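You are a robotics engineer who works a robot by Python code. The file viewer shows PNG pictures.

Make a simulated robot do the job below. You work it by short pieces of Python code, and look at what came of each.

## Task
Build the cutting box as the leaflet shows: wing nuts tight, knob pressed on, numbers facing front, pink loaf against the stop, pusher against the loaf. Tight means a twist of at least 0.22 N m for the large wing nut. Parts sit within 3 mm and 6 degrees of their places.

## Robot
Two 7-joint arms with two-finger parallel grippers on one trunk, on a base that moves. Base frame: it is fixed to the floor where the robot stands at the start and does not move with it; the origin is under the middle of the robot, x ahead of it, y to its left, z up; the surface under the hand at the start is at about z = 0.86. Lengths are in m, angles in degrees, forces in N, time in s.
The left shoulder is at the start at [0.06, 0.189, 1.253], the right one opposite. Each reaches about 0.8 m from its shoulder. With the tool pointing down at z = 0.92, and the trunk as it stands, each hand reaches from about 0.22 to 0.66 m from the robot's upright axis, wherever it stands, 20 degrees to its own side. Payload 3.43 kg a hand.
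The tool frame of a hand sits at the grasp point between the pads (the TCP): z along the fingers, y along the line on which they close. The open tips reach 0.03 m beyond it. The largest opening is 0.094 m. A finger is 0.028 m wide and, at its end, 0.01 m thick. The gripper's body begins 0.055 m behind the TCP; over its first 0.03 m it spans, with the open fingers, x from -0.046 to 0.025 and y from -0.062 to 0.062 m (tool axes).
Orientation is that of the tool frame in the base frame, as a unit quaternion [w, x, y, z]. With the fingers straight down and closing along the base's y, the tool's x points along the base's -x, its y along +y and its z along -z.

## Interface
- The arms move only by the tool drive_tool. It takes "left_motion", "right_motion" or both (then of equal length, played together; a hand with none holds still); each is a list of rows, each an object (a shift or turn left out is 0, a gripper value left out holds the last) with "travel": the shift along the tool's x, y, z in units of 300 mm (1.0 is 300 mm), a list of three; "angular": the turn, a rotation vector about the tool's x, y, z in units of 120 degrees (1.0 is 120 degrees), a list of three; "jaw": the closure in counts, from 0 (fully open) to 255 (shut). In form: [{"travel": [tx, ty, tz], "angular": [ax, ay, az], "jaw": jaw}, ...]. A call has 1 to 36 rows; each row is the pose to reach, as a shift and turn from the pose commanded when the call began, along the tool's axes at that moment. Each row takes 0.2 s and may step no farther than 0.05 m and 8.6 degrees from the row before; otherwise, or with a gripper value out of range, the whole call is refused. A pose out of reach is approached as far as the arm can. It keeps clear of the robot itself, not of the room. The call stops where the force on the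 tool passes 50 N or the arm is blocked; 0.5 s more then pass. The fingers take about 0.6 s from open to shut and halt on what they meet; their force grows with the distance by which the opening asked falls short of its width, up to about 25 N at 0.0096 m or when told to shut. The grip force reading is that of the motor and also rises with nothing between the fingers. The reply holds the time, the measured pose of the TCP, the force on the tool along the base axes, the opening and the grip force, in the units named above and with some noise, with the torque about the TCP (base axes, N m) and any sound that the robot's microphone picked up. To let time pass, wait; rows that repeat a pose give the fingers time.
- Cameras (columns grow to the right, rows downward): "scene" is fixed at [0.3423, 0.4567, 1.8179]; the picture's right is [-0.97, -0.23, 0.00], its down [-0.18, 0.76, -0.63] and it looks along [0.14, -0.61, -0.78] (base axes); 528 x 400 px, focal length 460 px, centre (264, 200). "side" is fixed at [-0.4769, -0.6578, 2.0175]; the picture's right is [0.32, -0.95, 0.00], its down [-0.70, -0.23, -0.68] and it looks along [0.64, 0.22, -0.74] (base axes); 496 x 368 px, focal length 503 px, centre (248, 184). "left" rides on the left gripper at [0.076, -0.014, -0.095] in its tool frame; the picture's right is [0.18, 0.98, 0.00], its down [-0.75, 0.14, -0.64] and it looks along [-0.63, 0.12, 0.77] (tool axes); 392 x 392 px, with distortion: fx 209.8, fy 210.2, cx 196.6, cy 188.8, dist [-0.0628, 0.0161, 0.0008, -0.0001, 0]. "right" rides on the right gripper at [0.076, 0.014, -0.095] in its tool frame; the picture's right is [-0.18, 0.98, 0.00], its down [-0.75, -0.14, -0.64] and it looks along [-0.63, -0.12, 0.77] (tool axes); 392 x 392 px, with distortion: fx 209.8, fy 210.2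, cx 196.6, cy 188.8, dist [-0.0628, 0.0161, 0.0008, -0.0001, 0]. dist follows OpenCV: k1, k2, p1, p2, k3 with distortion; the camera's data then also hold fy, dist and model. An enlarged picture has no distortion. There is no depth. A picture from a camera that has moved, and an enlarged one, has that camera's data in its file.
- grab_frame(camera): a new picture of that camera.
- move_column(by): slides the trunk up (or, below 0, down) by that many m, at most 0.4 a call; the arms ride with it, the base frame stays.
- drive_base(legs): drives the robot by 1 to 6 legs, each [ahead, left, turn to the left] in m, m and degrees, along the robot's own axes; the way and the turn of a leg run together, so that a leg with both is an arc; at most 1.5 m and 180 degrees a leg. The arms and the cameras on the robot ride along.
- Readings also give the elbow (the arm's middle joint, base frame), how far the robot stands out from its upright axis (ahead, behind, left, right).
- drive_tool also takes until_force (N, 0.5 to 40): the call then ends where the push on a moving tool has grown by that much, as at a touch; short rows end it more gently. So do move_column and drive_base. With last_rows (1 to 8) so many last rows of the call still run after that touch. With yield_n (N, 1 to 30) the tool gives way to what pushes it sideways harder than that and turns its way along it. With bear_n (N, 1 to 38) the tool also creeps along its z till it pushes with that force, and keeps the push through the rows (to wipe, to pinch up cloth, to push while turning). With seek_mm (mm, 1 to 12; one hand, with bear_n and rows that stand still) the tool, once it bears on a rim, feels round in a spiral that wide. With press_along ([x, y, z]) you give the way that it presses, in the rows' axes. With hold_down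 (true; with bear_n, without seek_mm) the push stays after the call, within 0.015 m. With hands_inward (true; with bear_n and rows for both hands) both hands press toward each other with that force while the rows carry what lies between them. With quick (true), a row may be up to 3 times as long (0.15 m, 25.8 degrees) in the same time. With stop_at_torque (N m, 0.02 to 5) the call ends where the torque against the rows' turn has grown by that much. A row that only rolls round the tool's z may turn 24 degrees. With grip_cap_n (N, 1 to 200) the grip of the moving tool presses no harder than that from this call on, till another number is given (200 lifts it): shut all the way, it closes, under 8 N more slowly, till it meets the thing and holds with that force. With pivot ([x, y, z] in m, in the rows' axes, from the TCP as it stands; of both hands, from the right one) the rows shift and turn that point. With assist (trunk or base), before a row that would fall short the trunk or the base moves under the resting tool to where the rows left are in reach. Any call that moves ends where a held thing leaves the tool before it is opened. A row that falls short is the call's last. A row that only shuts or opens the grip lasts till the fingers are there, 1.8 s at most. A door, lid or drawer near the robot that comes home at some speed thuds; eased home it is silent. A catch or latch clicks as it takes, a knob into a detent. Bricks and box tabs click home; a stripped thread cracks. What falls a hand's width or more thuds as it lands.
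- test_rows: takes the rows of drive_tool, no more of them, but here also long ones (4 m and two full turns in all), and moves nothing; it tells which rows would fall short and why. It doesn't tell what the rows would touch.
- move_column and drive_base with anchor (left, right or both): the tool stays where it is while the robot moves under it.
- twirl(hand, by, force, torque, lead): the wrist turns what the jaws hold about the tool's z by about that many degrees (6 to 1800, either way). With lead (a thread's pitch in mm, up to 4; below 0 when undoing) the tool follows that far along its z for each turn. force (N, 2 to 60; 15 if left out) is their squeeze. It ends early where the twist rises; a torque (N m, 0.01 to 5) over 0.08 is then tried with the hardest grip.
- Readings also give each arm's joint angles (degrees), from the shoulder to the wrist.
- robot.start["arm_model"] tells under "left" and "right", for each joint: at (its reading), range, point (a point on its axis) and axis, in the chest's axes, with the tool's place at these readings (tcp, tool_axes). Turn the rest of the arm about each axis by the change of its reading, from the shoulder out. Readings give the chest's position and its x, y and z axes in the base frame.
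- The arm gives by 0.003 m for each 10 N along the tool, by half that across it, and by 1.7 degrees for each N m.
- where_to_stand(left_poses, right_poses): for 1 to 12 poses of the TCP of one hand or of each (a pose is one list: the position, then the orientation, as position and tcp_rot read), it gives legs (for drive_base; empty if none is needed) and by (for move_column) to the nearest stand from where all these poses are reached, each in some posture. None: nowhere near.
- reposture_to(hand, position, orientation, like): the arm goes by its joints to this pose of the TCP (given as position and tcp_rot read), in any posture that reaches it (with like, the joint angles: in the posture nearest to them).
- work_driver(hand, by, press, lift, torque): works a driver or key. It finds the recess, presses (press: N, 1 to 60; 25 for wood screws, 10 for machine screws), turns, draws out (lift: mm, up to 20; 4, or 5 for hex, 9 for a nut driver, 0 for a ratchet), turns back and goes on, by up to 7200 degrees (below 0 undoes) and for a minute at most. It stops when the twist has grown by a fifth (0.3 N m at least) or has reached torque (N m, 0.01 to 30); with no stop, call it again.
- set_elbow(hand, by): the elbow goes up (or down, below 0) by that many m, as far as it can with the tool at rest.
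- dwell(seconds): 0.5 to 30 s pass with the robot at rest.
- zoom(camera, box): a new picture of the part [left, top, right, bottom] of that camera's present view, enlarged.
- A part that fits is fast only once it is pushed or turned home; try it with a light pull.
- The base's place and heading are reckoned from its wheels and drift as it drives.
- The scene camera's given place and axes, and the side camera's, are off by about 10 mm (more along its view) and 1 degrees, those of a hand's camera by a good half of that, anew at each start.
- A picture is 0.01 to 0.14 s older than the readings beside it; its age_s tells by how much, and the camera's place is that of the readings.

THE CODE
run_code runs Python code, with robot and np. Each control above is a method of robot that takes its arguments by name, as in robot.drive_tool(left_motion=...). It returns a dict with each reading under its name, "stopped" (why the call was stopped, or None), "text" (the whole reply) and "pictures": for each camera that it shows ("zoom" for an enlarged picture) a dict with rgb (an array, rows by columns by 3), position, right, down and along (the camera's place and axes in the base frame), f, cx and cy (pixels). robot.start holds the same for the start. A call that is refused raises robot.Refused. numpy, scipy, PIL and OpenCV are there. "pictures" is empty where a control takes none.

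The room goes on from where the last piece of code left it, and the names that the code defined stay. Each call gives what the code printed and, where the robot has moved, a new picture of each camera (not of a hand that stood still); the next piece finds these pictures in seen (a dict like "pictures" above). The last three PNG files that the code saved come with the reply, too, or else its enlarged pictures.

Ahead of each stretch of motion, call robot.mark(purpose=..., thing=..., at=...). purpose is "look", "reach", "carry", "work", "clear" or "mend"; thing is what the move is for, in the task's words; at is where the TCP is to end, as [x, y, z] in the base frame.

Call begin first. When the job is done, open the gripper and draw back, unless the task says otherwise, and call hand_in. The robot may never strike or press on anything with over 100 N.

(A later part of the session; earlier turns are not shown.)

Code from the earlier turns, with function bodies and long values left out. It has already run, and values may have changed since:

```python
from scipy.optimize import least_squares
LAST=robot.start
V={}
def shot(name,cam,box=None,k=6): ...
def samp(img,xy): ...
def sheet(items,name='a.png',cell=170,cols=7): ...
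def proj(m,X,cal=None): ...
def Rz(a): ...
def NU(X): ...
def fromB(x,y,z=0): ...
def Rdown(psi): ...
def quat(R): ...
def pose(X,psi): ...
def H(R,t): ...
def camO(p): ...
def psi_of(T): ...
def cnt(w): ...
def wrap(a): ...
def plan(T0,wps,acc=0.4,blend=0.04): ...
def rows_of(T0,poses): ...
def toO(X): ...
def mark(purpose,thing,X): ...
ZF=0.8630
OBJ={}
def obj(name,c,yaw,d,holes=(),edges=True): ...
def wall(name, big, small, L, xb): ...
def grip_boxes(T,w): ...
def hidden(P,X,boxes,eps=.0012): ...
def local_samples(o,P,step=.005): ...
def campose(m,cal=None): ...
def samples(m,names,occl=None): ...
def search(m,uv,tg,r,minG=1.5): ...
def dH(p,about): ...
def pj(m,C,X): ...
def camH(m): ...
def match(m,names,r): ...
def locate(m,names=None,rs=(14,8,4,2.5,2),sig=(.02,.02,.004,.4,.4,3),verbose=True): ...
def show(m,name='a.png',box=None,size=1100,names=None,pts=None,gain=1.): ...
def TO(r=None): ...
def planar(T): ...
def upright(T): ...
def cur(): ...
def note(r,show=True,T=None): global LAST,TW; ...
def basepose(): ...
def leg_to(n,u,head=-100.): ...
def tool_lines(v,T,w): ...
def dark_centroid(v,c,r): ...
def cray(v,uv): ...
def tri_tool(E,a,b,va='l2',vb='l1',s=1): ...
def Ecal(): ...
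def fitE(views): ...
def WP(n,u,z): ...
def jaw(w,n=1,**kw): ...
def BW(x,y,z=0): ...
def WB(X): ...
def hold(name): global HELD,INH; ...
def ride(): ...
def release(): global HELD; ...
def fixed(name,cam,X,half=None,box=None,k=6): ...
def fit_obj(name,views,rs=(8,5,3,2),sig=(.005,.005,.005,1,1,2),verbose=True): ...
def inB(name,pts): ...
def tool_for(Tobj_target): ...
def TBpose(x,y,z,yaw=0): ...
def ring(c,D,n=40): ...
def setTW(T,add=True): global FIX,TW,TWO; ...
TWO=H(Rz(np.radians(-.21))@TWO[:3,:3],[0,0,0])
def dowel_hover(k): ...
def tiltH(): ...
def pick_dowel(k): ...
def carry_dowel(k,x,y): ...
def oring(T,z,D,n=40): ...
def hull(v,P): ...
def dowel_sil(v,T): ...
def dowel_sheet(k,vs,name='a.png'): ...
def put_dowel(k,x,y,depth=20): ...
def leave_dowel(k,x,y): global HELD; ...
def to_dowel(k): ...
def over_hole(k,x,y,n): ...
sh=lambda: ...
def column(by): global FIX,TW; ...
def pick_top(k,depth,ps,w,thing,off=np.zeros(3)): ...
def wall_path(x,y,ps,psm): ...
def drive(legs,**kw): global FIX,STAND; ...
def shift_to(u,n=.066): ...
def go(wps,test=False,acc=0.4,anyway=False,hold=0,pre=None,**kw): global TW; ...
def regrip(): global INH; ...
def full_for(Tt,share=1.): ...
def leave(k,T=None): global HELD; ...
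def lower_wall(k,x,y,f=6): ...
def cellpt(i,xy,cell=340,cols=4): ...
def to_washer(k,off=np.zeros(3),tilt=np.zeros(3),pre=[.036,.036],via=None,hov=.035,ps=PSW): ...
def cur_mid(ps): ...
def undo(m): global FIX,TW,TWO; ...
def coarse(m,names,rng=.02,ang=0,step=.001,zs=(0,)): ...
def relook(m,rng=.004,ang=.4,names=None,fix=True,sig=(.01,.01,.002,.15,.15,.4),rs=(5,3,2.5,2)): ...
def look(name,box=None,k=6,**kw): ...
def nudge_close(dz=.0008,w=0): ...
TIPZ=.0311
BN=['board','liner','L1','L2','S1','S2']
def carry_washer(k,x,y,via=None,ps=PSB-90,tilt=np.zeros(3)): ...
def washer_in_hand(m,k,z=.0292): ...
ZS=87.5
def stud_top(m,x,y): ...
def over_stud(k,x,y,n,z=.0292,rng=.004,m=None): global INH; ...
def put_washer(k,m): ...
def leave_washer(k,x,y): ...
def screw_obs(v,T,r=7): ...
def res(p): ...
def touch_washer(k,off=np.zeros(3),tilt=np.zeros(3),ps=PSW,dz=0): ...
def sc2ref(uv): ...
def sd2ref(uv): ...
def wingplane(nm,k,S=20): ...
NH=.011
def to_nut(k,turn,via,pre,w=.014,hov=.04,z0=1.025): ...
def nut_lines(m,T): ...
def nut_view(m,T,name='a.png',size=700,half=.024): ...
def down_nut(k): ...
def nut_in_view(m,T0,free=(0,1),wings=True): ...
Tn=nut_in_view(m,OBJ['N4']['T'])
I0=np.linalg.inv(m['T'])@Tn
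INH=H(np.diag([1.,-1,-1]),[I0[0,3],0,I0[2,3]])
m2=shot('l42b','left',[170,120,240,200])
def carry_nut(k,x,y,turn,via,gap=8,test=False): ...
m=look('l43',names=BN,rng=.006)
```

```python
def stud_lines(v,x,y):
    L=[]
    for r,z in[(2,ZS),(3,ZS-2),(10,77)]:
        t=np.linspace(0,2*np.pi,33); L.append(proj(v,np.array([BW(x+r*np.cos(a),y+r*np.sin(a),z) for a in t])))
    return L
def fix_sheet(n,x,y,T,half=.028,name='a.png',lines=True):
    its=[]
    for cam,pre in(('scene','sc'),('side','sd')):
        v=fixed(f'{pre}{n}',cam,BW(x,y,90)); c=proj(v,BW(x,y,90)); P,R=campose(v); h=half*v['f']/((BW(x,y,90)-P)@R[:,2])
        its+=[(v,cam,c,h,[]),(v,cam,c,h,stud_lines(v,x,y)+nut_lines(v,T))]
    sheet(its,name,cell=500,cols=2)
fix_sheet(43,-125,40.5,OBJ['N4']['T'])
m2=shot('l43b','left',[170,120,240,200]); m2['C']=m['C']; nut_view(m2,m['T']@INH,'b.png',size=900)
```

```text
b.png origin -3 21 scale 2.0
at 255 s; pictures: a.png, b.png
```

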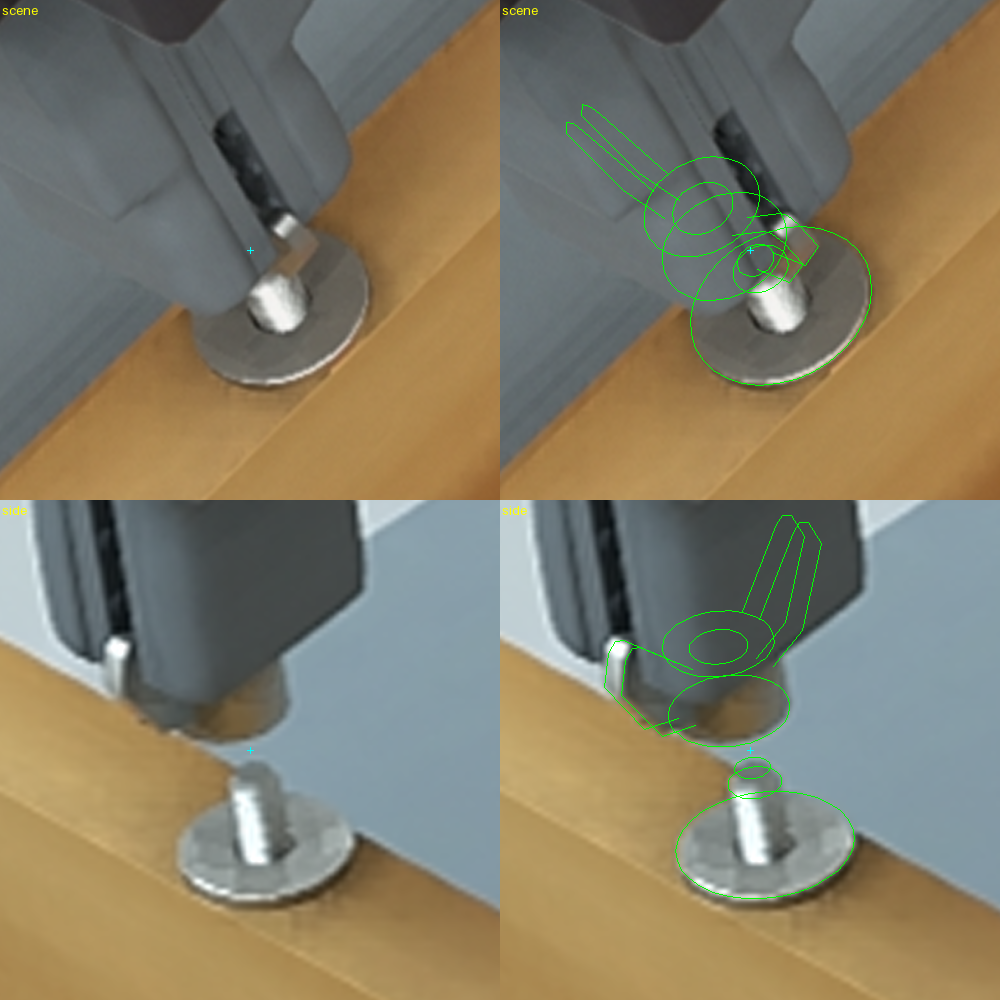

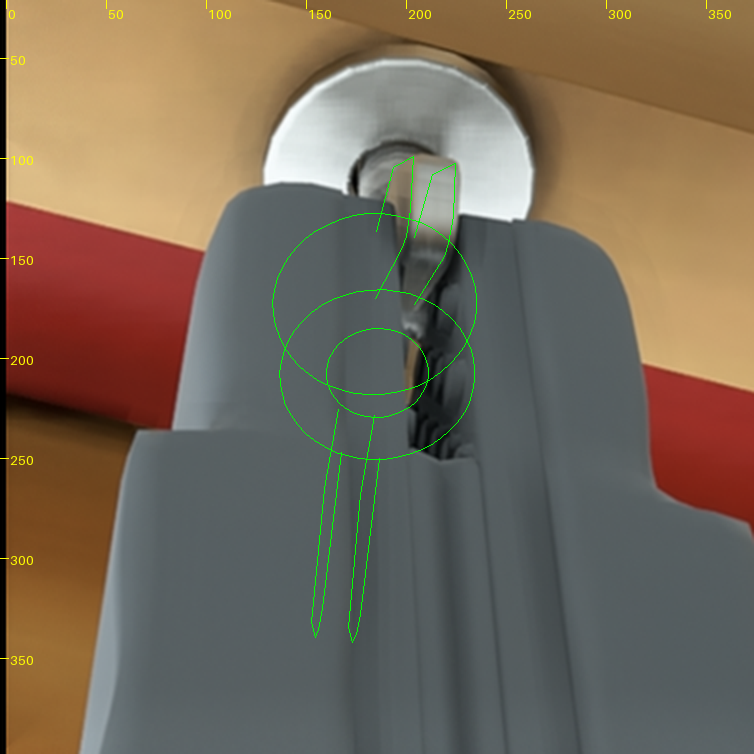

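```python
def set_nut(k,x,y,over=.0004,f=3):
    d=BW(x,y,ZS+9)-OBJ[k]['T'][:3,3]; L=np.linalg.norm(d[:2]); d[:2]*=1+(over/L if L>.0008 else 0); p=cur()[:3,3]+d
    r=go([dict(p=p+[0,0,.003],b=.001,v=.08),dict(p=p+[0,0,-.008],v=.04)],until_force=f); print('  hub top',WB(OBJ[k]['T'][:3,3]).round(2)); return r
set_nut('N4',-125,40.5)
m=look('l44',names=BN,rng=.002,fix=False); print('nut hub top over board',WB(OBJ['N4']['T'][:3,3]).round(2)); fix_sheet(44,-125,40.5,OBJ['N4']['T'])
```

```text
t 256.3 stop: None | W [0.7831 0.0987 1.012 ] psi -14.94 read-W mm [ 0.9 -0.3 -0. ] 0.08 tilt [-0.24 -0.09] 
   F [-0.3, -1.4, 1.9] M [0.04, 0.01, 0.0] w 0.0021 g 25.1 | J [114.6, 62.9, 16.7, 50.6, -0.1, 50.1, 150.6] chest z 1.2988
    ["stopped in row 6 (left hand): the force on the tool changed by as much as was asked; the commanded pose now lies on the row's line, as far along as the tool got"]
  hub top [-124.7    40.65   96.02]
  coarse 3.39 [ 0.0005 -0.0015  0.      0.    ]
  locate l44 n 490 med 0.27 in 0.77 shift mm [ 0.03  0.78 -0.6 ] deg [-0.01  0.03  0.15] sd mm [0.1  0.21 0.11] {'board': (64, 0.79), 'liner': (37, 0.5), 'L1': (198, 0.23), 'L2': (70, 1.04), 'S1': (51, 0.5), 'S2': (70, 0.38)}
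  tool [0.7836 0.0978 1.0115] psi -14.71 tilt [-0.27 -0.1 ] | vs expected mm [ 0.47 -0.95 -0.55] 0.23
nut hub top over board [-123.87   41.29   95.47]
at 256 s; pictures: scene, left, side, a.png
```

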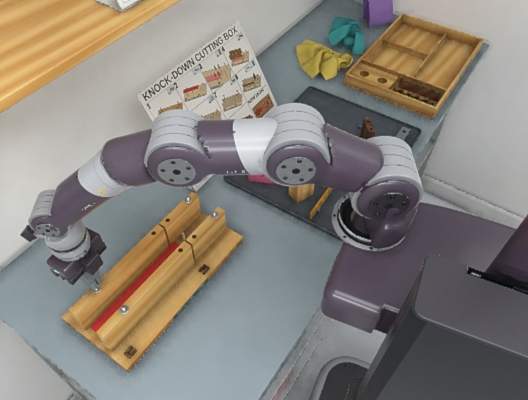

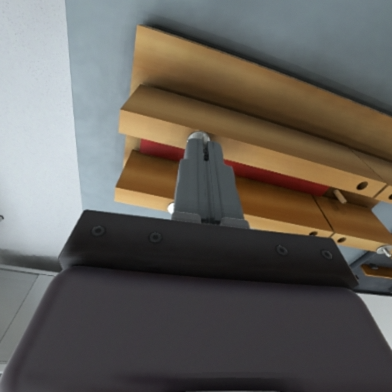

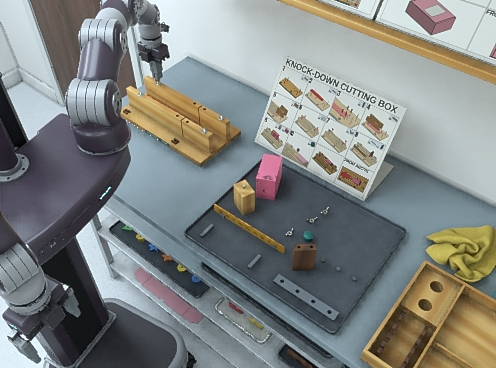

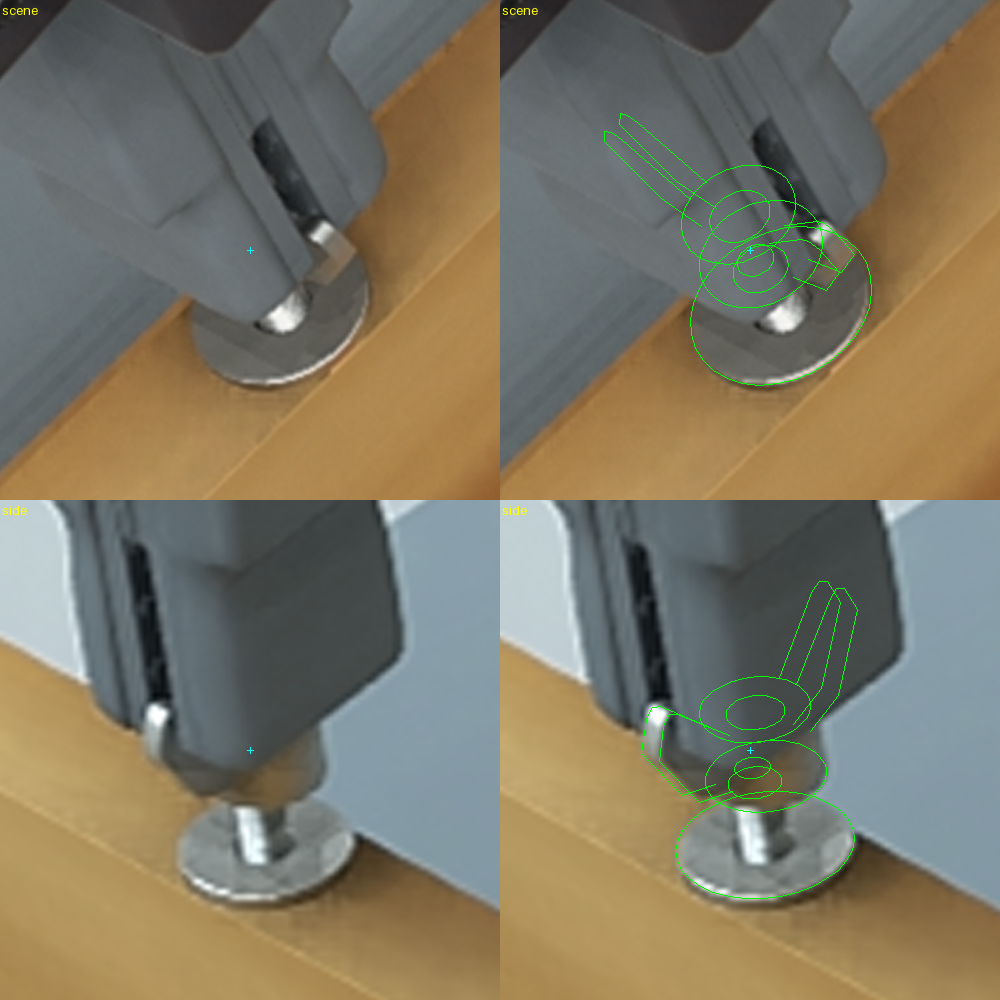

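```python
setTW(m['T']); ride()
d=BW(-125,40.5,0)-OBJ['N4']['T'][:3,3]; d[2]=0; p=cur()[:3,3]+d; print(d*1000)
go([dict(p=p+[0,0,.0005],b=.0002,v=.03),dict(p=p+[0,0,-.007],v=.03)],until_force=3)
m=look('l45',names=BN,rng=.002,fix=False); print('nut hub top over board',WB(OBJ['N4']['T'][:3,3]).round(2)); fix_sheet(45,-125,40.5,OBJ['N4']['T'])
```

```text
[-0.4997  1.2755  0.    ]
t 258.2 stop: None | W [0.7831 0.099  1.0054] psi -14.96 read-W mm [-0.9 -0.6  0. ] 0.08 tilt [-0.24 -0.09] 
   F [2.7, -0.8, 0.2] M [0.01, 0.01, 0.03] w 0.0021 g 25.3 | J [114.8, 63.3, 16.9, 50.5, -0.1, 49.4, 150.4] chest z 1.2987
    ["stopped in row 7 (left hand): the force on the tool changed by as much as was asked; the commanded pose now lies on the row's line, as far along as the tool got"]
  coarse 3.42 [0. 0. 0. 0.]
  locate l45 n 435 med 0.25 in 0.79 shift mm [0.08 0.51 0.08] deg [-0.01 -0.02  0.14] sd mm [0.1  0.19 0.11] {'board': (53, 0.55), 'liner': (36, 0.51), 'L1': (198, 0.23), 'L2': (50, 1.04), 'S1': (35, 0.53), 'S2': (63, 0.25)}
  tool [0.7832 0.0993 1.0054] psi -14.74 tilt [-0.22 -0.1 ] | vs expected mm [0.12 0.3  0.05] 0.22
nut hub top over board [-125.22   40.4    89.4 ]
at 258 s; pictures: scene, left, side, a.png
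```

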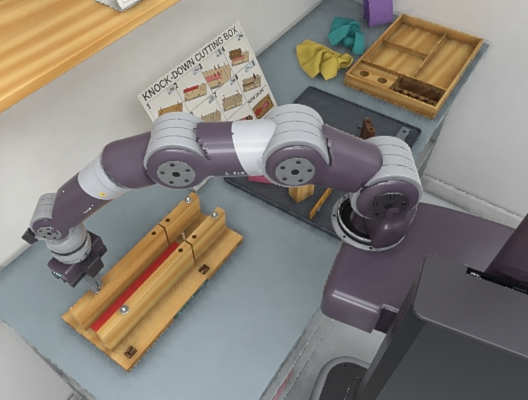

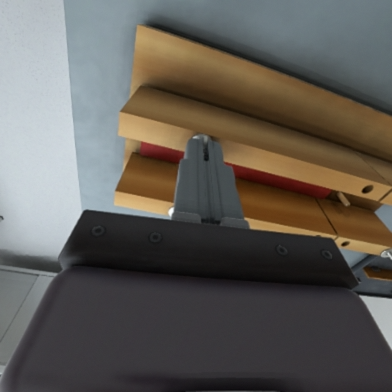

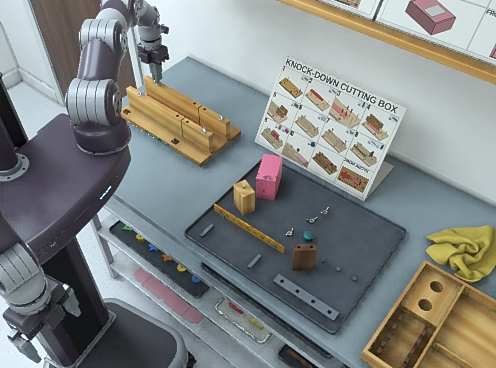

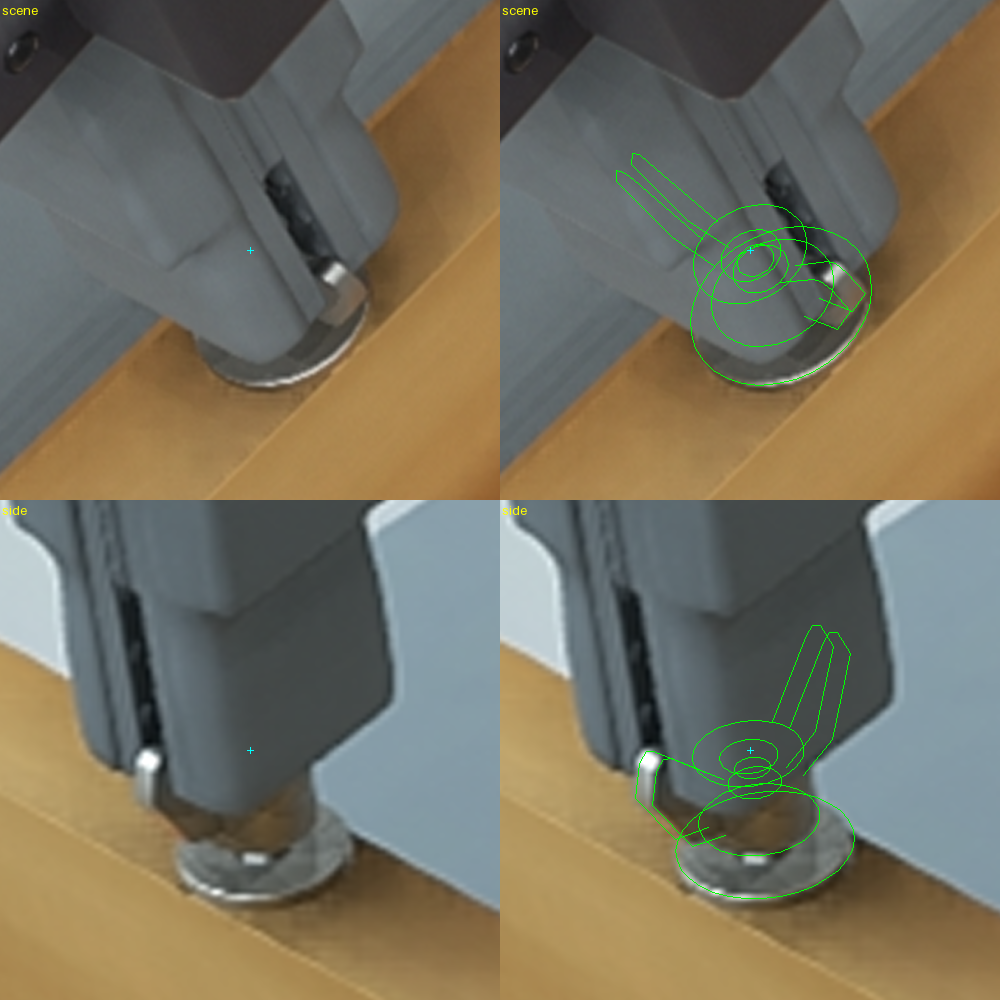

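```python
def roll_rows(steps,axis=None,lead=0.,w=None,T0=None,shift=np.zeros(3)):
    """poses for clockwise (seen from above) steps about the upright through axis"""
    T0=cur() if T0 is None else T0; A=T0[:3,3].copy() if axis is None else np.r_[axis[:2],T0[2,3]]; out=[]; a=0
    for i,s in enumerate(steps):
        a+=s; R=Rz(np.radians(-a)); T=H(R@T0[:3,:3],A+R@(T0[:3,3]-A)+[0,0,-lead*a/360]+shift*min(1,(i+1)/2)); out.append((T,w))
    return out
def run_rows(P,**kw):
    T0=cur(); rows=rows_of(T0,P); t=robot.test_rows(left_motion=rows)
    if not t['text'].startswith('every row'): raise Exception('NOT RUN '+t['text'])
    r=robot.drive_tool(left_motion=rows,**kw); T=P[-1][0].copy(); Tr=TWO@TO(r)
    if r['stopped']:
        import re
        g=re.search(r'row (\d+)',r['text'].split('stopped')[-1]); i=int(g.group(1))-1 if g else len(P)-1
        T=H(Rdown(psi_of(Tr)),P[min(i,len(P)-1)][0][:3,3])
    if 'bear_n' in kw: T[2,3]=Tr[2,3]
    st=r['stopped']; r['stopped']=None; note(r,T=T); r['stopped']=st; ride(); return r
setTW(m['T']); ride(); mark('work','wing nut',cur()[:3,3]-[0,0,.003])
P=roll_rows([0,0,8,14]+[18]*14+[11,5,0],axis=OBJ['N4']['T'][:3,3],shift=np.array([.0003,0,0]))
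r=run_rows(P,bear_n=3,stop_at_torque=.12)
m=look('l46',names=BN,rng=.003,fix=False); print('nut hub top over board',WB(OBJ['N4']['T'][:3,3]).round(2)); fix_sheet(46,-125,40.5,OBJ['N4']['T'])
```

```text
t 262.6 stop: None | W [0.7832 0.1    1.0034] psi 55.04 read-W mm [-0.3 -0.4  0. ] -0.18 tilt [0. 0.] 
   F [2.4, -0.3, 2.4] M [-0.02, -0.06, 0.02] w 0.0021 g 24.8 | J [114.8, 63.5, 16.8, 50.7, 0.1, 49.0, -140.1] chest z 1.2988
  coarse 3.35 [-0.001 -0.001  0.001  0.   ]
  locate l46 n 379 med 0.47 in 0.80 shift mm [0.5  0.84 0.08] deg [-0.1   0.13  0.24] sd mm [0.11 0.13 0.09] {'board': (145, 0.26), 'liner': (64, 0.98), 'L1': (59, 0.54), 'L2': (111, 0.31)}
  tool [0.7828 0.0995 1.0047] psi 55.09 tilt [-0.13 -0.1 ] | vs expected mm [-0.41 -0.47  1.28] 0.06
nut hub top over board [-124.76   40.52   88.68]
at 263 s; pictures: scene, left, side, a.png
```

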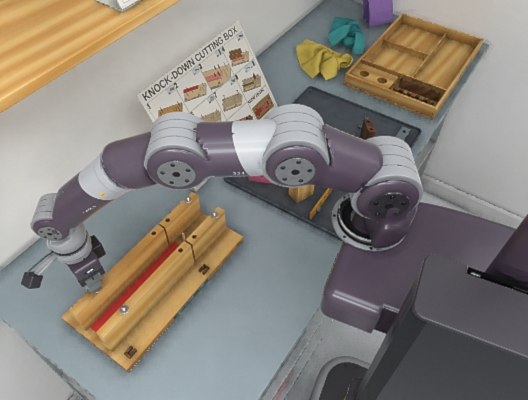

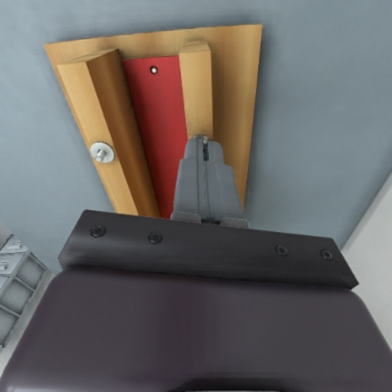

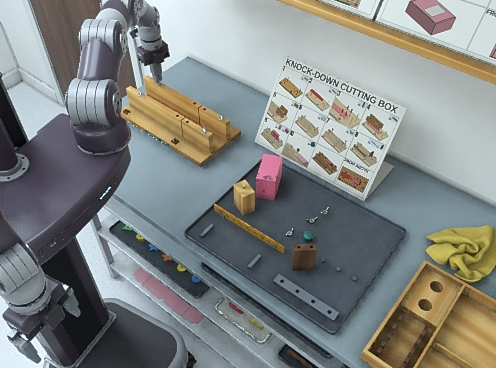

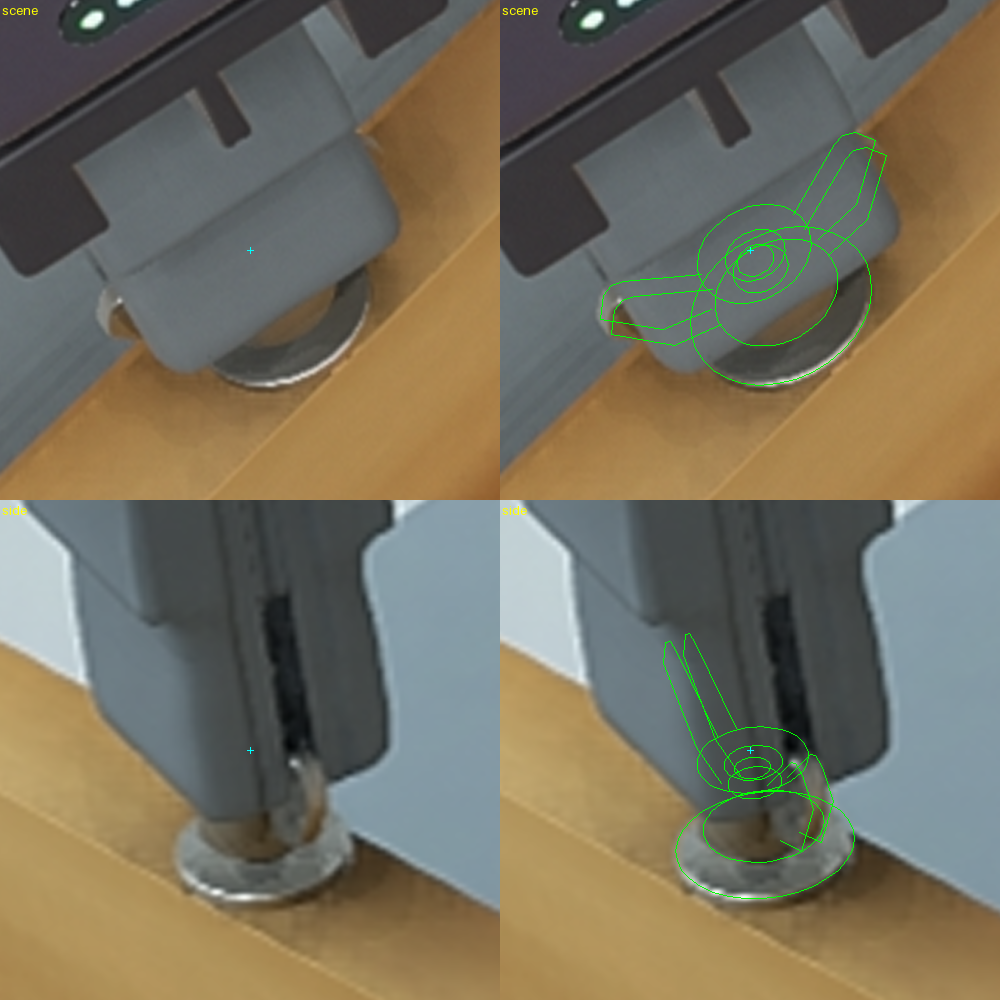

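```python
HALF=[20,24,24,24,24,24,24,16]
setTW(m['T']); ride(); Tn=OBJ['N4']['T'].copy(); leave('N4'); OBJ['N4']['skip']=True
def back_rows(T0,axis_xy=None,dz=0.):
    sh_=np.zeros(3) if axis_xy is None else np.r_[axis_xy-T0[:2,3],dz]
    return [(T0,.042)]+roll_rows([-s for s in HALF],T0=T0,w=.042,shift=sh_)
P=back_rows(cur(),BW(-125,40.5,0)[:2]+[.0003,0]); r=run_rows(P)
m=look('l47',names=BN,rng=.003,fix=False); print('TCP over board',WB(m['T'][:3,3]).round(2))
Tn[:2,3]=BW(-125,40.5,0)[:2]; Tn2=nut_in_view(m,Tn,free=(2,)); print(WB(Tn2[:3,3])); nut_view(m,Tn2,size=900)
```

```text
t 265.1 stop: None | W [0.7828 0.0992 1.0047] psi -124.97 read-W mm [-1.1  1.4 -1.1] 0.07 tilt [-0.35 -0.32] 
   F [-0.5, -0.6, 0.7] M [-0.02, 0.02, 0.03] w 0.0419 g 0.1 | J [114.9, 64.1, 16.4, 50.1, 0.1, 49.6, 40.0] chest z 1.2987
  coarse 3.42 [-0.0005  0.001  -0.002  -0.4   ]
  locate l47 n 226 med 0.25 in 0.90 shift mm [ 0.27 -0.97  0.07] deg [0.17 0.14 0.  ] sd mm [0.14 0.25 0.1 ] {'board': (53, 0.27), 'liner': (27, 0.51), 'L1': (64, 0.25), 'L2': (82, 0.24)}
  tool [0.7822 0.0992 1.0029] psi -125.29 tilt [-0.49 -0.15] | vs expected mm [-0.56 -0.   -1.79] -0.32
TCP over board [-124.91   40.26  121.25]
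  nut shift mm [0.  0.  0.2] inl 15 of 36
[-125.       40.5      88.8772]
a.png origin 1084 812 scale 2.0
at 265 s; pictures: scene, left, side, a.png
```

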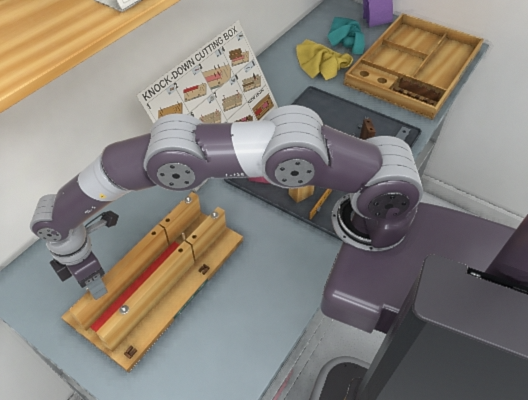

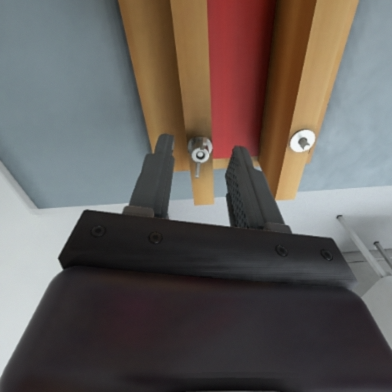

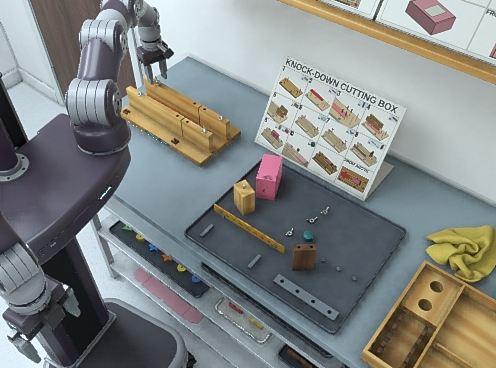

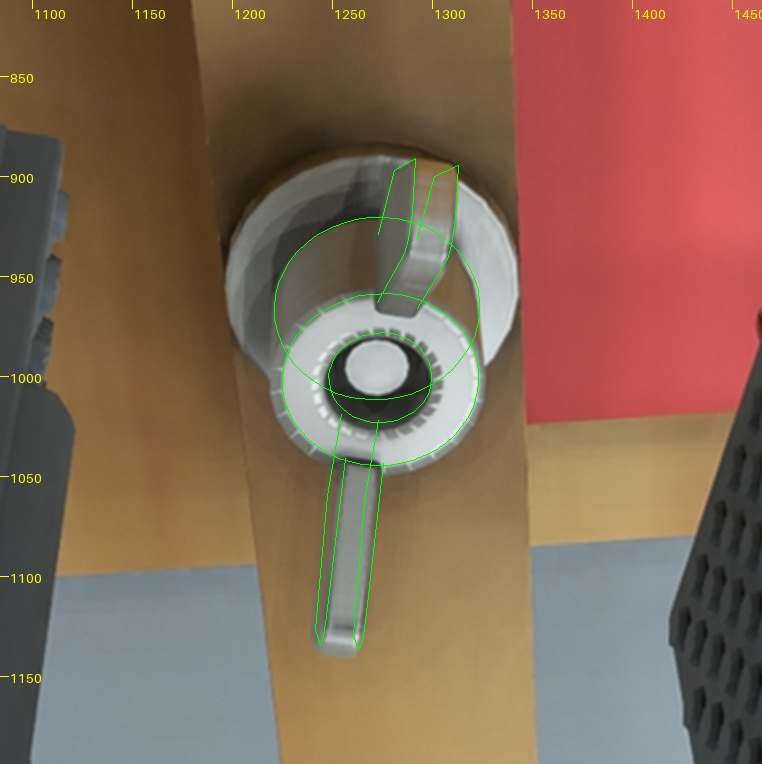

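```python
def cycle(T0,lead=.001,back=True):
    P=[(T0,0)]+roll_rows(HALF,T0=T0,w=0,lead=lead)
    if back: P+=back_rows(P[-1][0])
    return P
def nut_height(n,x,y,T=None,pic=True):
    m=look(f'l{n}',names=BN,rng=.003,fix=False); s,e=stud_top(m,x,y)
    T=H(Rz(np.radians(psi_of(cur()))),BW(x,y,88)); best=None
    t=np.radians(np.r_[np.linspace(25,155,20),np.linspace(205,335,20)])
    for z in np.arange(85,91,.1):
        T[:3,3]=BW(x,y,z); sc=0
        X=np.c_[np.cos(t),np.sin(t),0*t]@T[:3,:3].T
        a=samp(m['rgb'],proj(m,T[:3,3]+X*.0059)); b=samp(m['rgb'],proj(m,T[:3,3]+X*.0064)); c=samp(m['rgb'],proj(m,T[:3,3]+X*.0036)); d=samp(m['rgb'],proj(m,T[:3,3]+X*.0041))
        sc=np.abs(a-b).mean()+np.abs(c-d).mean()
        if best is None or sc>best[0]: best=(sc,z)
    T[:3,3]=BW(x,y,best[1]); print('  hub top about %.1f'%best[1],'tips',(WB(m['T'][:3,3])-[0,0,31.1]).round(2))
    if pic: nut_view(m,T,size=900)
    return m
setTW(m['T']); T1=cur(); T1[:3,3]+=[.0002,0,.0008]
r=run_rows([(T1,.02)]+cycle(T1),stop_at_torque=.1); m=nut_height(48,-125,40.5)
```

```text
t 269.8 stop: None | W [0.7824 0.0992 1.0032] psi -124.98 read-W mm [ 0.7 -1.5 -0.9] 0.48 tilt [-0.4  -0.22] 
   F [-0.4, 0.8, 0.2] M [0.0, 0.02, -0.01] w 0.0419 g 0.1 | J [114.8, 64.3, 16.3, 49.9, 0.1, 49.8, 40.5] chest z 1.2987
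  coarse 3.44 [ 0.0005  0.      0.     -0.4   ]
  locate l48 n 224 med 0.26 in 0.91 shift mm [ 0.4  -0.39 -0.19] deg [0.12 0.07 0.23] sd mm [0.13 0.25 0.1 ] {'board': (53, 0.26), 'liner': (27, 0.53), 'L1': (64, 0.24), 'L2': (80, 0.28)}
  tool [0.7828 0.0988 1.0031] psi -124.67 tilt [-0.47 -0.1 ] | vs expected mm [ 0.39 -0.38 -0.07] 0.32
  stud top [-124.76   40.69   87.5 ] dia 4.02 q 0.03 used
  hub top about 88.7 tips [-124.76   40.95   90.37]
a.png origin 1089 811 scale 2.0
at 270 s; pictures: scene, side, a.png
```

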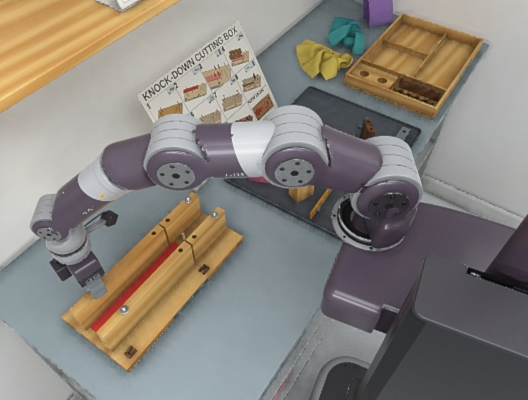

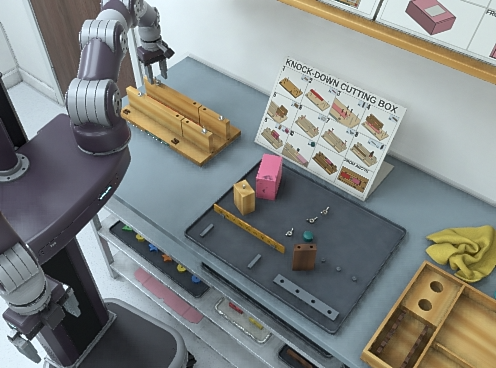

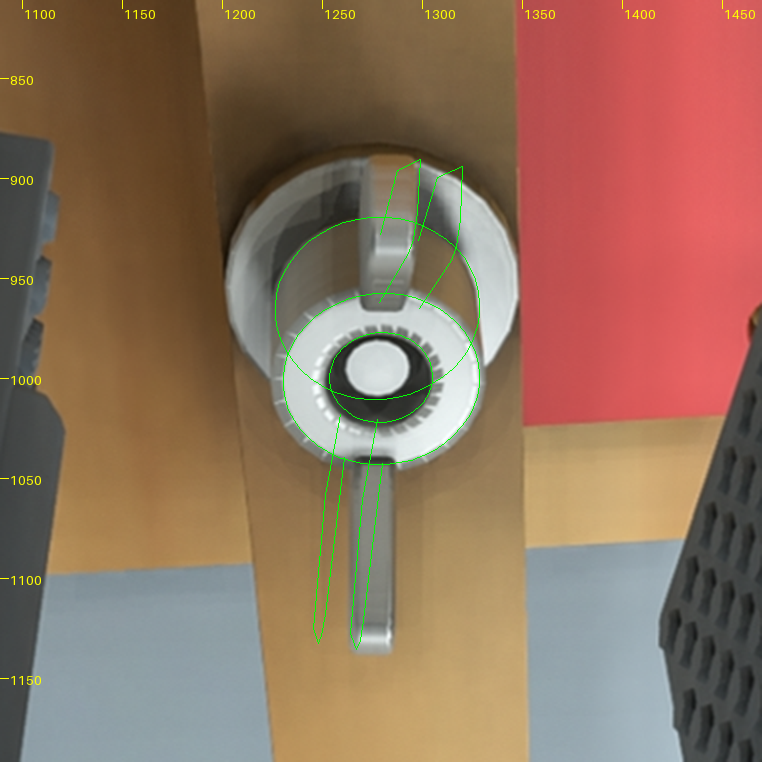

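```python
def two_cycles(lead=.0006,tq=.1):
    P=cycle(cur(),lead); P+=cycle(P[-1][0],lead); return run_rows(P,stop_at_torque=tq)
r=two_cycles(); m=nut_height(49,-125,40.5,pic=False)
if not r['stopped']:
    r=two_cycles(); m=nut_height(50,-125,40.5)
```

```text
t 278.7 stop: None | W [0.7824 0.0992 1.0026] psi -124.98 read-W mm [-0.3 -0.3 -0.6] 0.12 tilt [0. 0.] 
   F [0.4, -0.2, 0.6] M [-0.01, 0.02, 0.04] w 0.0419 g 0.2 | J [114.8, 63.7, 16.8, 50.6, -0.1, 48.8, 40.4] chest z 1.2987
  coarse 3.46 [-0.0005 -0.0005  0.      0.    ]
  locate l49 n 224 med 0.26 in 0.88 shift mm [ 0.5  -0.09 -0.11] deg [0.11 0.11 0.04] sd mm [0.14 0.25 0.1 ] {'board': (53, 0.23), 'liner': (27, 0.5), 'L1': (64, 0.28), 'L2': (80, 0.25)}
  tool [0.7822 0.0988 1.0026] psi -124.82 tilt [-0.11  0.11] | vs expected mm [-0.25 -0.36 -0.02] 0.17
  stud top [-124.79   40.69   87.5 ] dia 4.01 q 0.06 used
  hub top about 87.7 tips [-124.55   40.33   89.83]
t 287.7 stop: None | W [0.7824 0.0992 1.002 ] psi -124.98 read-W mm [ 0.3 -0.3 -0.9] 0.48 tilt [-0.26 -0.01] 
   F [0.2, -0.2, 0.3] M [-0.01, -0.01, -0.04] w 0.0419 g 0.0 | J [114.8, 64.2, 16.5, 50.2, -0.1, 49.2, 40.7] chest z 1.2987
  coarse 3.42 [0. 0. 0. 0.]
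  locate l50 n 224 med 0.27 in 0.93 shift mm [-0.08 -0.73 -0.47] deg [ 0.09  0.08 -0.1 ] sd mm [0.14 0.25 0.1 ] {'board': (53, 0.41), 'liner': (27, 0.54), 'L1': (64, 0.25), 'L2': (80, 0.28)}
  tool [0.7823 0.0986 1.0016] psi -124.60 tilt [-0.33  0.08] | vs expected mm [-0.09 -0.62 -0.38] 0.38
  stud top [-124.78   40.68   87.5 ] dia 4.01 q 0.04 used
  hub top about 86.7 tips [-124.37   40.58   88.87]
a.png origin 1088 812 scale 2.0
at 288 s; pictures: scene, side, a.png
```

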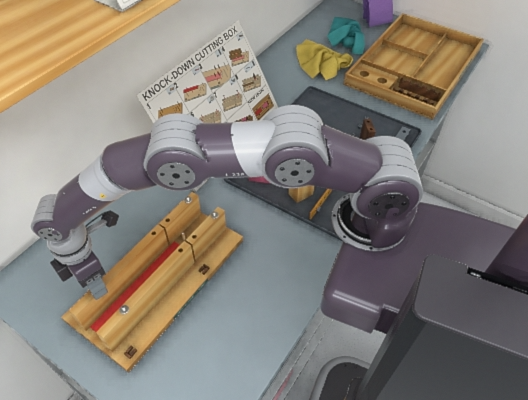

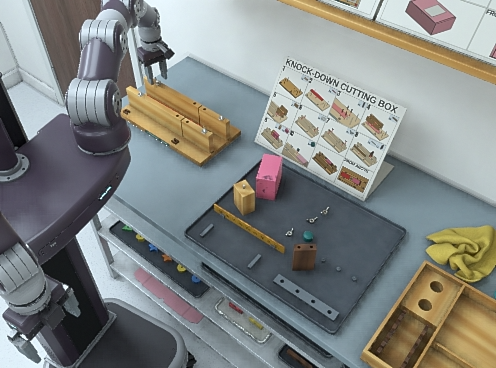

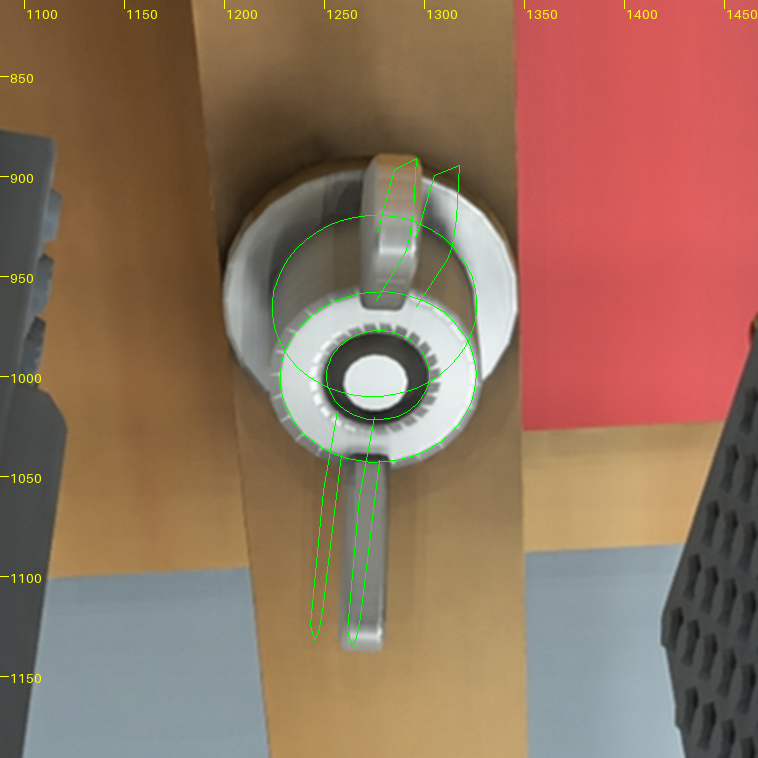

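```python
SLOW=[8]+[12]*14+[4]
def slow_stroke(tq=.1,lead=.0004,steps=SLOW):
    T0=cur(); a0=psi_of(T0); P=[(T0,0)]+roll_rows(steps,T0=T0,w=0,lead=lead); P+=back_rows(P[-1][0])
    r=run_rows(P,stop_at_torque=tq); print('   turned',(a0-psi_of(cur()))%360); return r
r=slow_stroke()
if not r['stopped']:
    m=nut_height(51,-125,40.5,pic=False); r=slow_stroke()
```

```text
t 293.8 stop: None | W [0.7824 0.0992 1.0018] psi -124.98 read-W mm [ 1.1 -0.9  0.1] 0.33 tilt [ 0.16 -0.05] 
   F [0.5, -0.2, -0.3] M [0.02, 0.03, 0.02] w 0.0419 g 0.1 | J [114.8, 63.8, 16.7, 50.6, 0.0, 48.8, 40.4] chest z 1.2987
   turned 0.0
  coarse 3.43 [ 0.    -0.001  0.001  0.   ]
  locate l51 n 190 med 0.49 in 0.83 shift mm [-0.2   0.22  0.1 ] deg [-0.04 -0.06 -0.07] sd mm [0.16 0.28 0.17] {'board': (20, 0.51), 'liner': (27, 0.98), 'L1': (64, 0.5), 'L2': (79, 0.31)}
  tool [0.7824 0.0983 1.0029] psi -124.72 tilt [ 0.22 -0.08] | vs expected mm [ 0.   -0.89  1.08] 0.26
  stud top [-124.94   40.6    87.5 ] dia 4.02 q 0.08 used
  hub top about 86.5 tips [-124.15   40.76   90.13]
t 296.2 stop: None | W [0.7824 0.0992 1.0017] psi 166.61 read-W mm [ 0.6 -0.4 -0.3] 0.00 tilt [-0.11  0.01] 
   F [-0.2, -0.5, 1.6] M [-0.01, -0.05, -0.12] w 0.002 g 25.0 | J [114.8, 64.0, 16.6, 50.5, 0.0, 48.9, -28.2] chest z 1.2987
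    ['stopped in row 8 (left hand): the torque grew by the amount asked; the commanded pose is now the measured one']
   turned 68.40859932377623
at 296 s; pictures: scene, left, side, 2360_zoom.png, 2361_zoom.png, 2362_zoom.png
```

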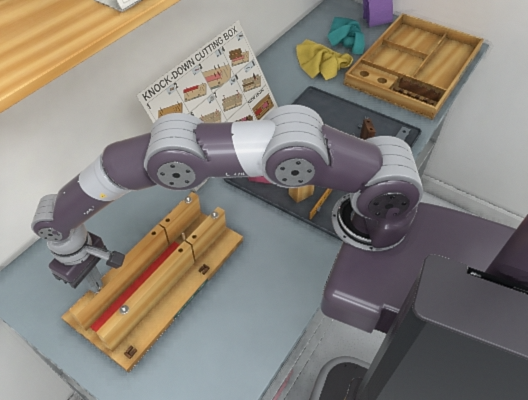

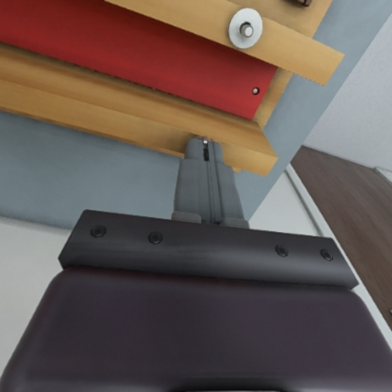

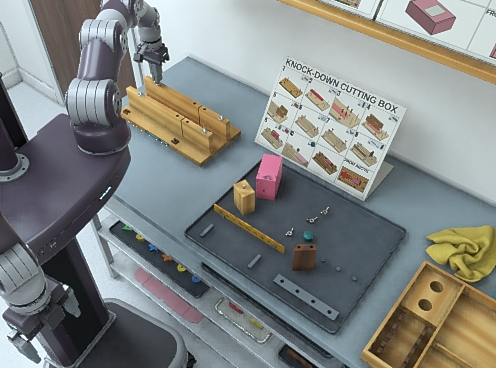

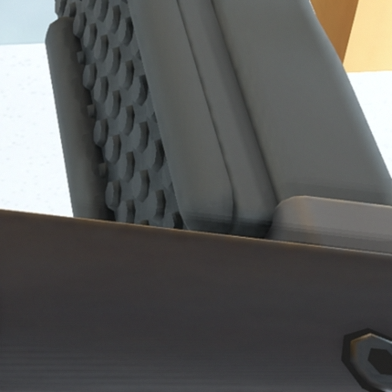

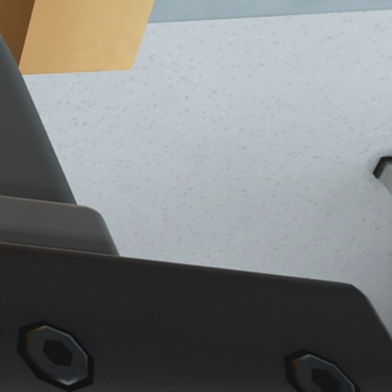

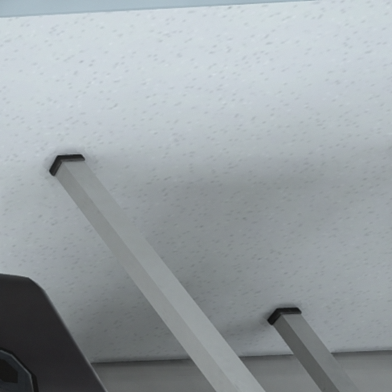

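```python
def tighten(target=.31,step=2.,n=30):
    T0=cur(); a0=psi_of(T0); m0=LAST['left_ft_torque'][2]
    r=run_rows(roll_rows([step]*n,T0=T0,w=0),stop_at_torque=float(target-m0)); print('   turned %.1f'%((a0-psi_of(cur()))%360)); return r
r=tighten(); print(r['text'])
```

```text
t 303.9 stop: None | W [0.7824 0.0992 1.0017] psi 129.80 read-W mm [ 0.2  0.2 -0.8] 0.00 tilt [ 0.01 -0.26] 
   F [3.4, -0.5, -0.3] M [0.06, 0.0, 0.06] w 0.002 g 25.4 | J [115.0, 63.7, 16.7, 50.8, 0.3, 48.7, -65.5] chest z 1.2987
    ['stopped in row 21 (left hand): the torque grew by the amount asked; the commanded pose is now the measured one']
   turned 36.8
clock: 303.9
left_position: [0.7858, 0.0764, 1.0023]
left_tcp_rot: [0.001, 0.44, 0.898, -0.002]
left_wrist_force: [3.4, -0.5, -0.3]
left_ft_torque: [0.06, 0.0, 0.06]
left_grip_width: 0.002
left_finger_force: 25.4
left_joint angles: [115.0, 63.7, 16.7, 50.8, 0.3, 48.7, -65.5]
left_elbow: [0.5632, 0.0238, 1.3622]
right_position: [-0.1964, -0.1674, 1.1627]
right_tcp_rot: [0.0, 0.776, 0.63, 0.0]
right_wrist_force: [-0.2, -0.8, -0.2]
right_ft_torque: [0.01, -0.01, -0.01]
right_grip_width: 0.0942
right_finger_force: 0.2
right_joint angles: [13.1, -5.5, 26.3, 132.8, 0.2, 26.5, -13.3]
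right_elbow: [-0.1341, -0.0327, 1.5932]
left joints allow a turn about the tool's z of: [100.0, -230.0]
trunk travel left (down, up): [-0.871, 0.119]
robot x, y, heading: [0.092, 0.0526, -101.8]
stands out: [0.327, 0.242, 0.725, 0.299]
chest position: [0.0975, 0.055, 1.2987]
chest axes: [[-0.2069, -0.9784, 0.0008], [0.9784, -0.2069, -0.0018], [0.002, 0.0004, 1.0]]
stopped in row 21 (left hand): the torque grew by the amount asked; the commanded pose is now the measured one
at 304 s; pictures: scene, left, side
```

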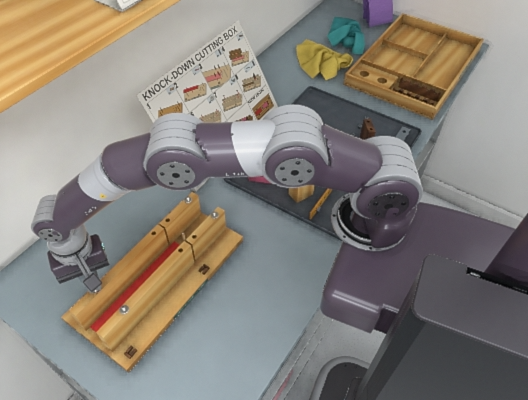

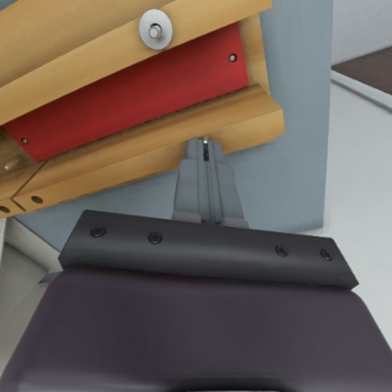

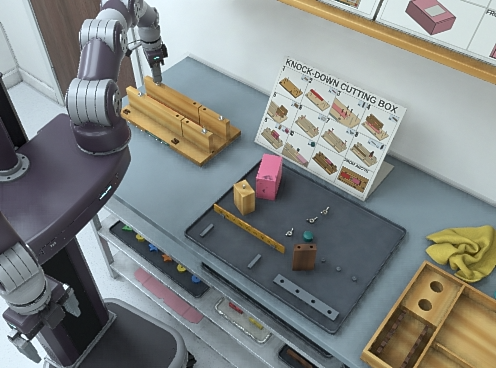

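```python
r=run_rows(roll_rows([2,2,2,2,0,0,0],w=0)); print([l for l in r['text'].split('\n') if 'mean' in l or 'sound' in l])
print([robot.grab_frame(camera='left').get('left_ft_torque') for i in range(6)])
```

```text
t 305.3 stop: None | W [0.7824 0.0992 1.0017] psi 121.80 read-W mm [ 0.2  0.3 -0.8] 0.62 tilt [ 0.25 -0.26] 
   F [2.4, -0.6, 1.6] M [0.05, -0.03, 0.4] w 0.0022 g 25.1 | J [115.0, 63.5, 16.9, 50.9, 0.3, 48.4, -72.9] chest z 1.2987
['left_mean force: [2.78, -1.04, 0.87]', 'right_mean force: [-0.11, 0.35, -0.12]']
[None, None, None, None, None, None]
at 305 s; pictures: scene, left, side
```

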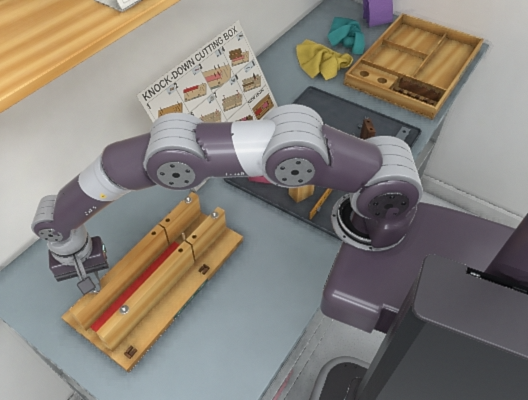

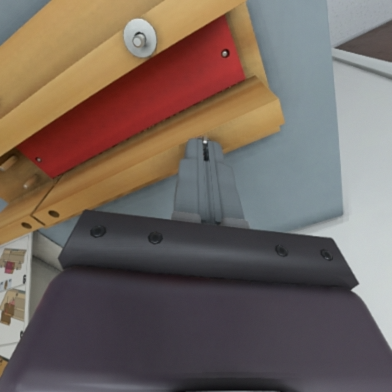

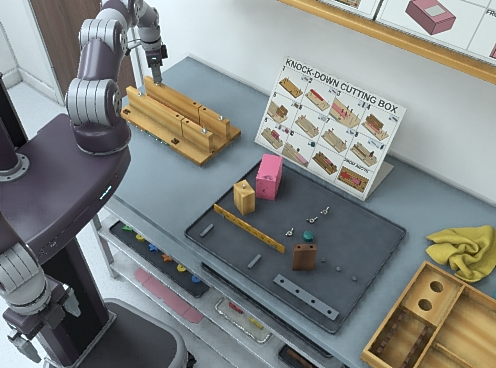

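```python
OBJ['N4']['T']=H(Rz(np.radians(psi_of(cur()))),BW(-125,40.5,86.3)); OBJ['N4']['skip']=True
wp,pre=to_nut('N1',32,WP(.60,.0,1.06),[.014],z0=1.04); go(wp,pre=pre); m=look('l52',rng=.006); show(m,'a.png',size=1000)
OBJ['N1']['T']=nut_in_view(m,OBJ['N1']['T']); nut_view(m,OBJ['N1']['T'],'b.png',size=700)
```

```text
psi 153.58514519299402 turn 31.782340091146267
t 311.0 stop: None | W [ 0.3674 -0.4951  0.9341] psi 153.59 read-W mm [-0.  -1.1  2.1] -0.18 tilt [ 0.11 -0.02] 
   F [-0.2, -0.7, -0.3] M [-0.01, 0.04, 0.0] w 0.0143 g 0.1 | J [22.3, 58.7, 27.8, 62.2, 0.1, 31.2, 50.9] chest z 1.2996
  coarse 3.37 [-0.001  0.     0.003  0.   ]
  locate l52 n 205 med 0.44 in 0.69 shift mm [ 0.03 -1.24 -0.04] deg [0.25 0.08 0.04] sd mm [0.11 0.23 0.13] {'stop': (47, 0.44), 'pusher': (28, 1.34), 'loaf': (15, 0.39), 'ruler': (95, 0.3), 'N1': (20, 0.38)}
  tool [ 0.3663 -0.4958  0.9369] psi 153.45 tilt [0.03 0.22] | vs expected mm [-1.1  -0.74  2.76] -0.14
a.png origin 0 0 scale 0.4008
  nut shift mm [0.17 0.03 0.  ] inl 23 of 36
b.png origin 1115 727 scale 2.0
at 311 s; pictures: scene, left, side, a.png, b.png
```

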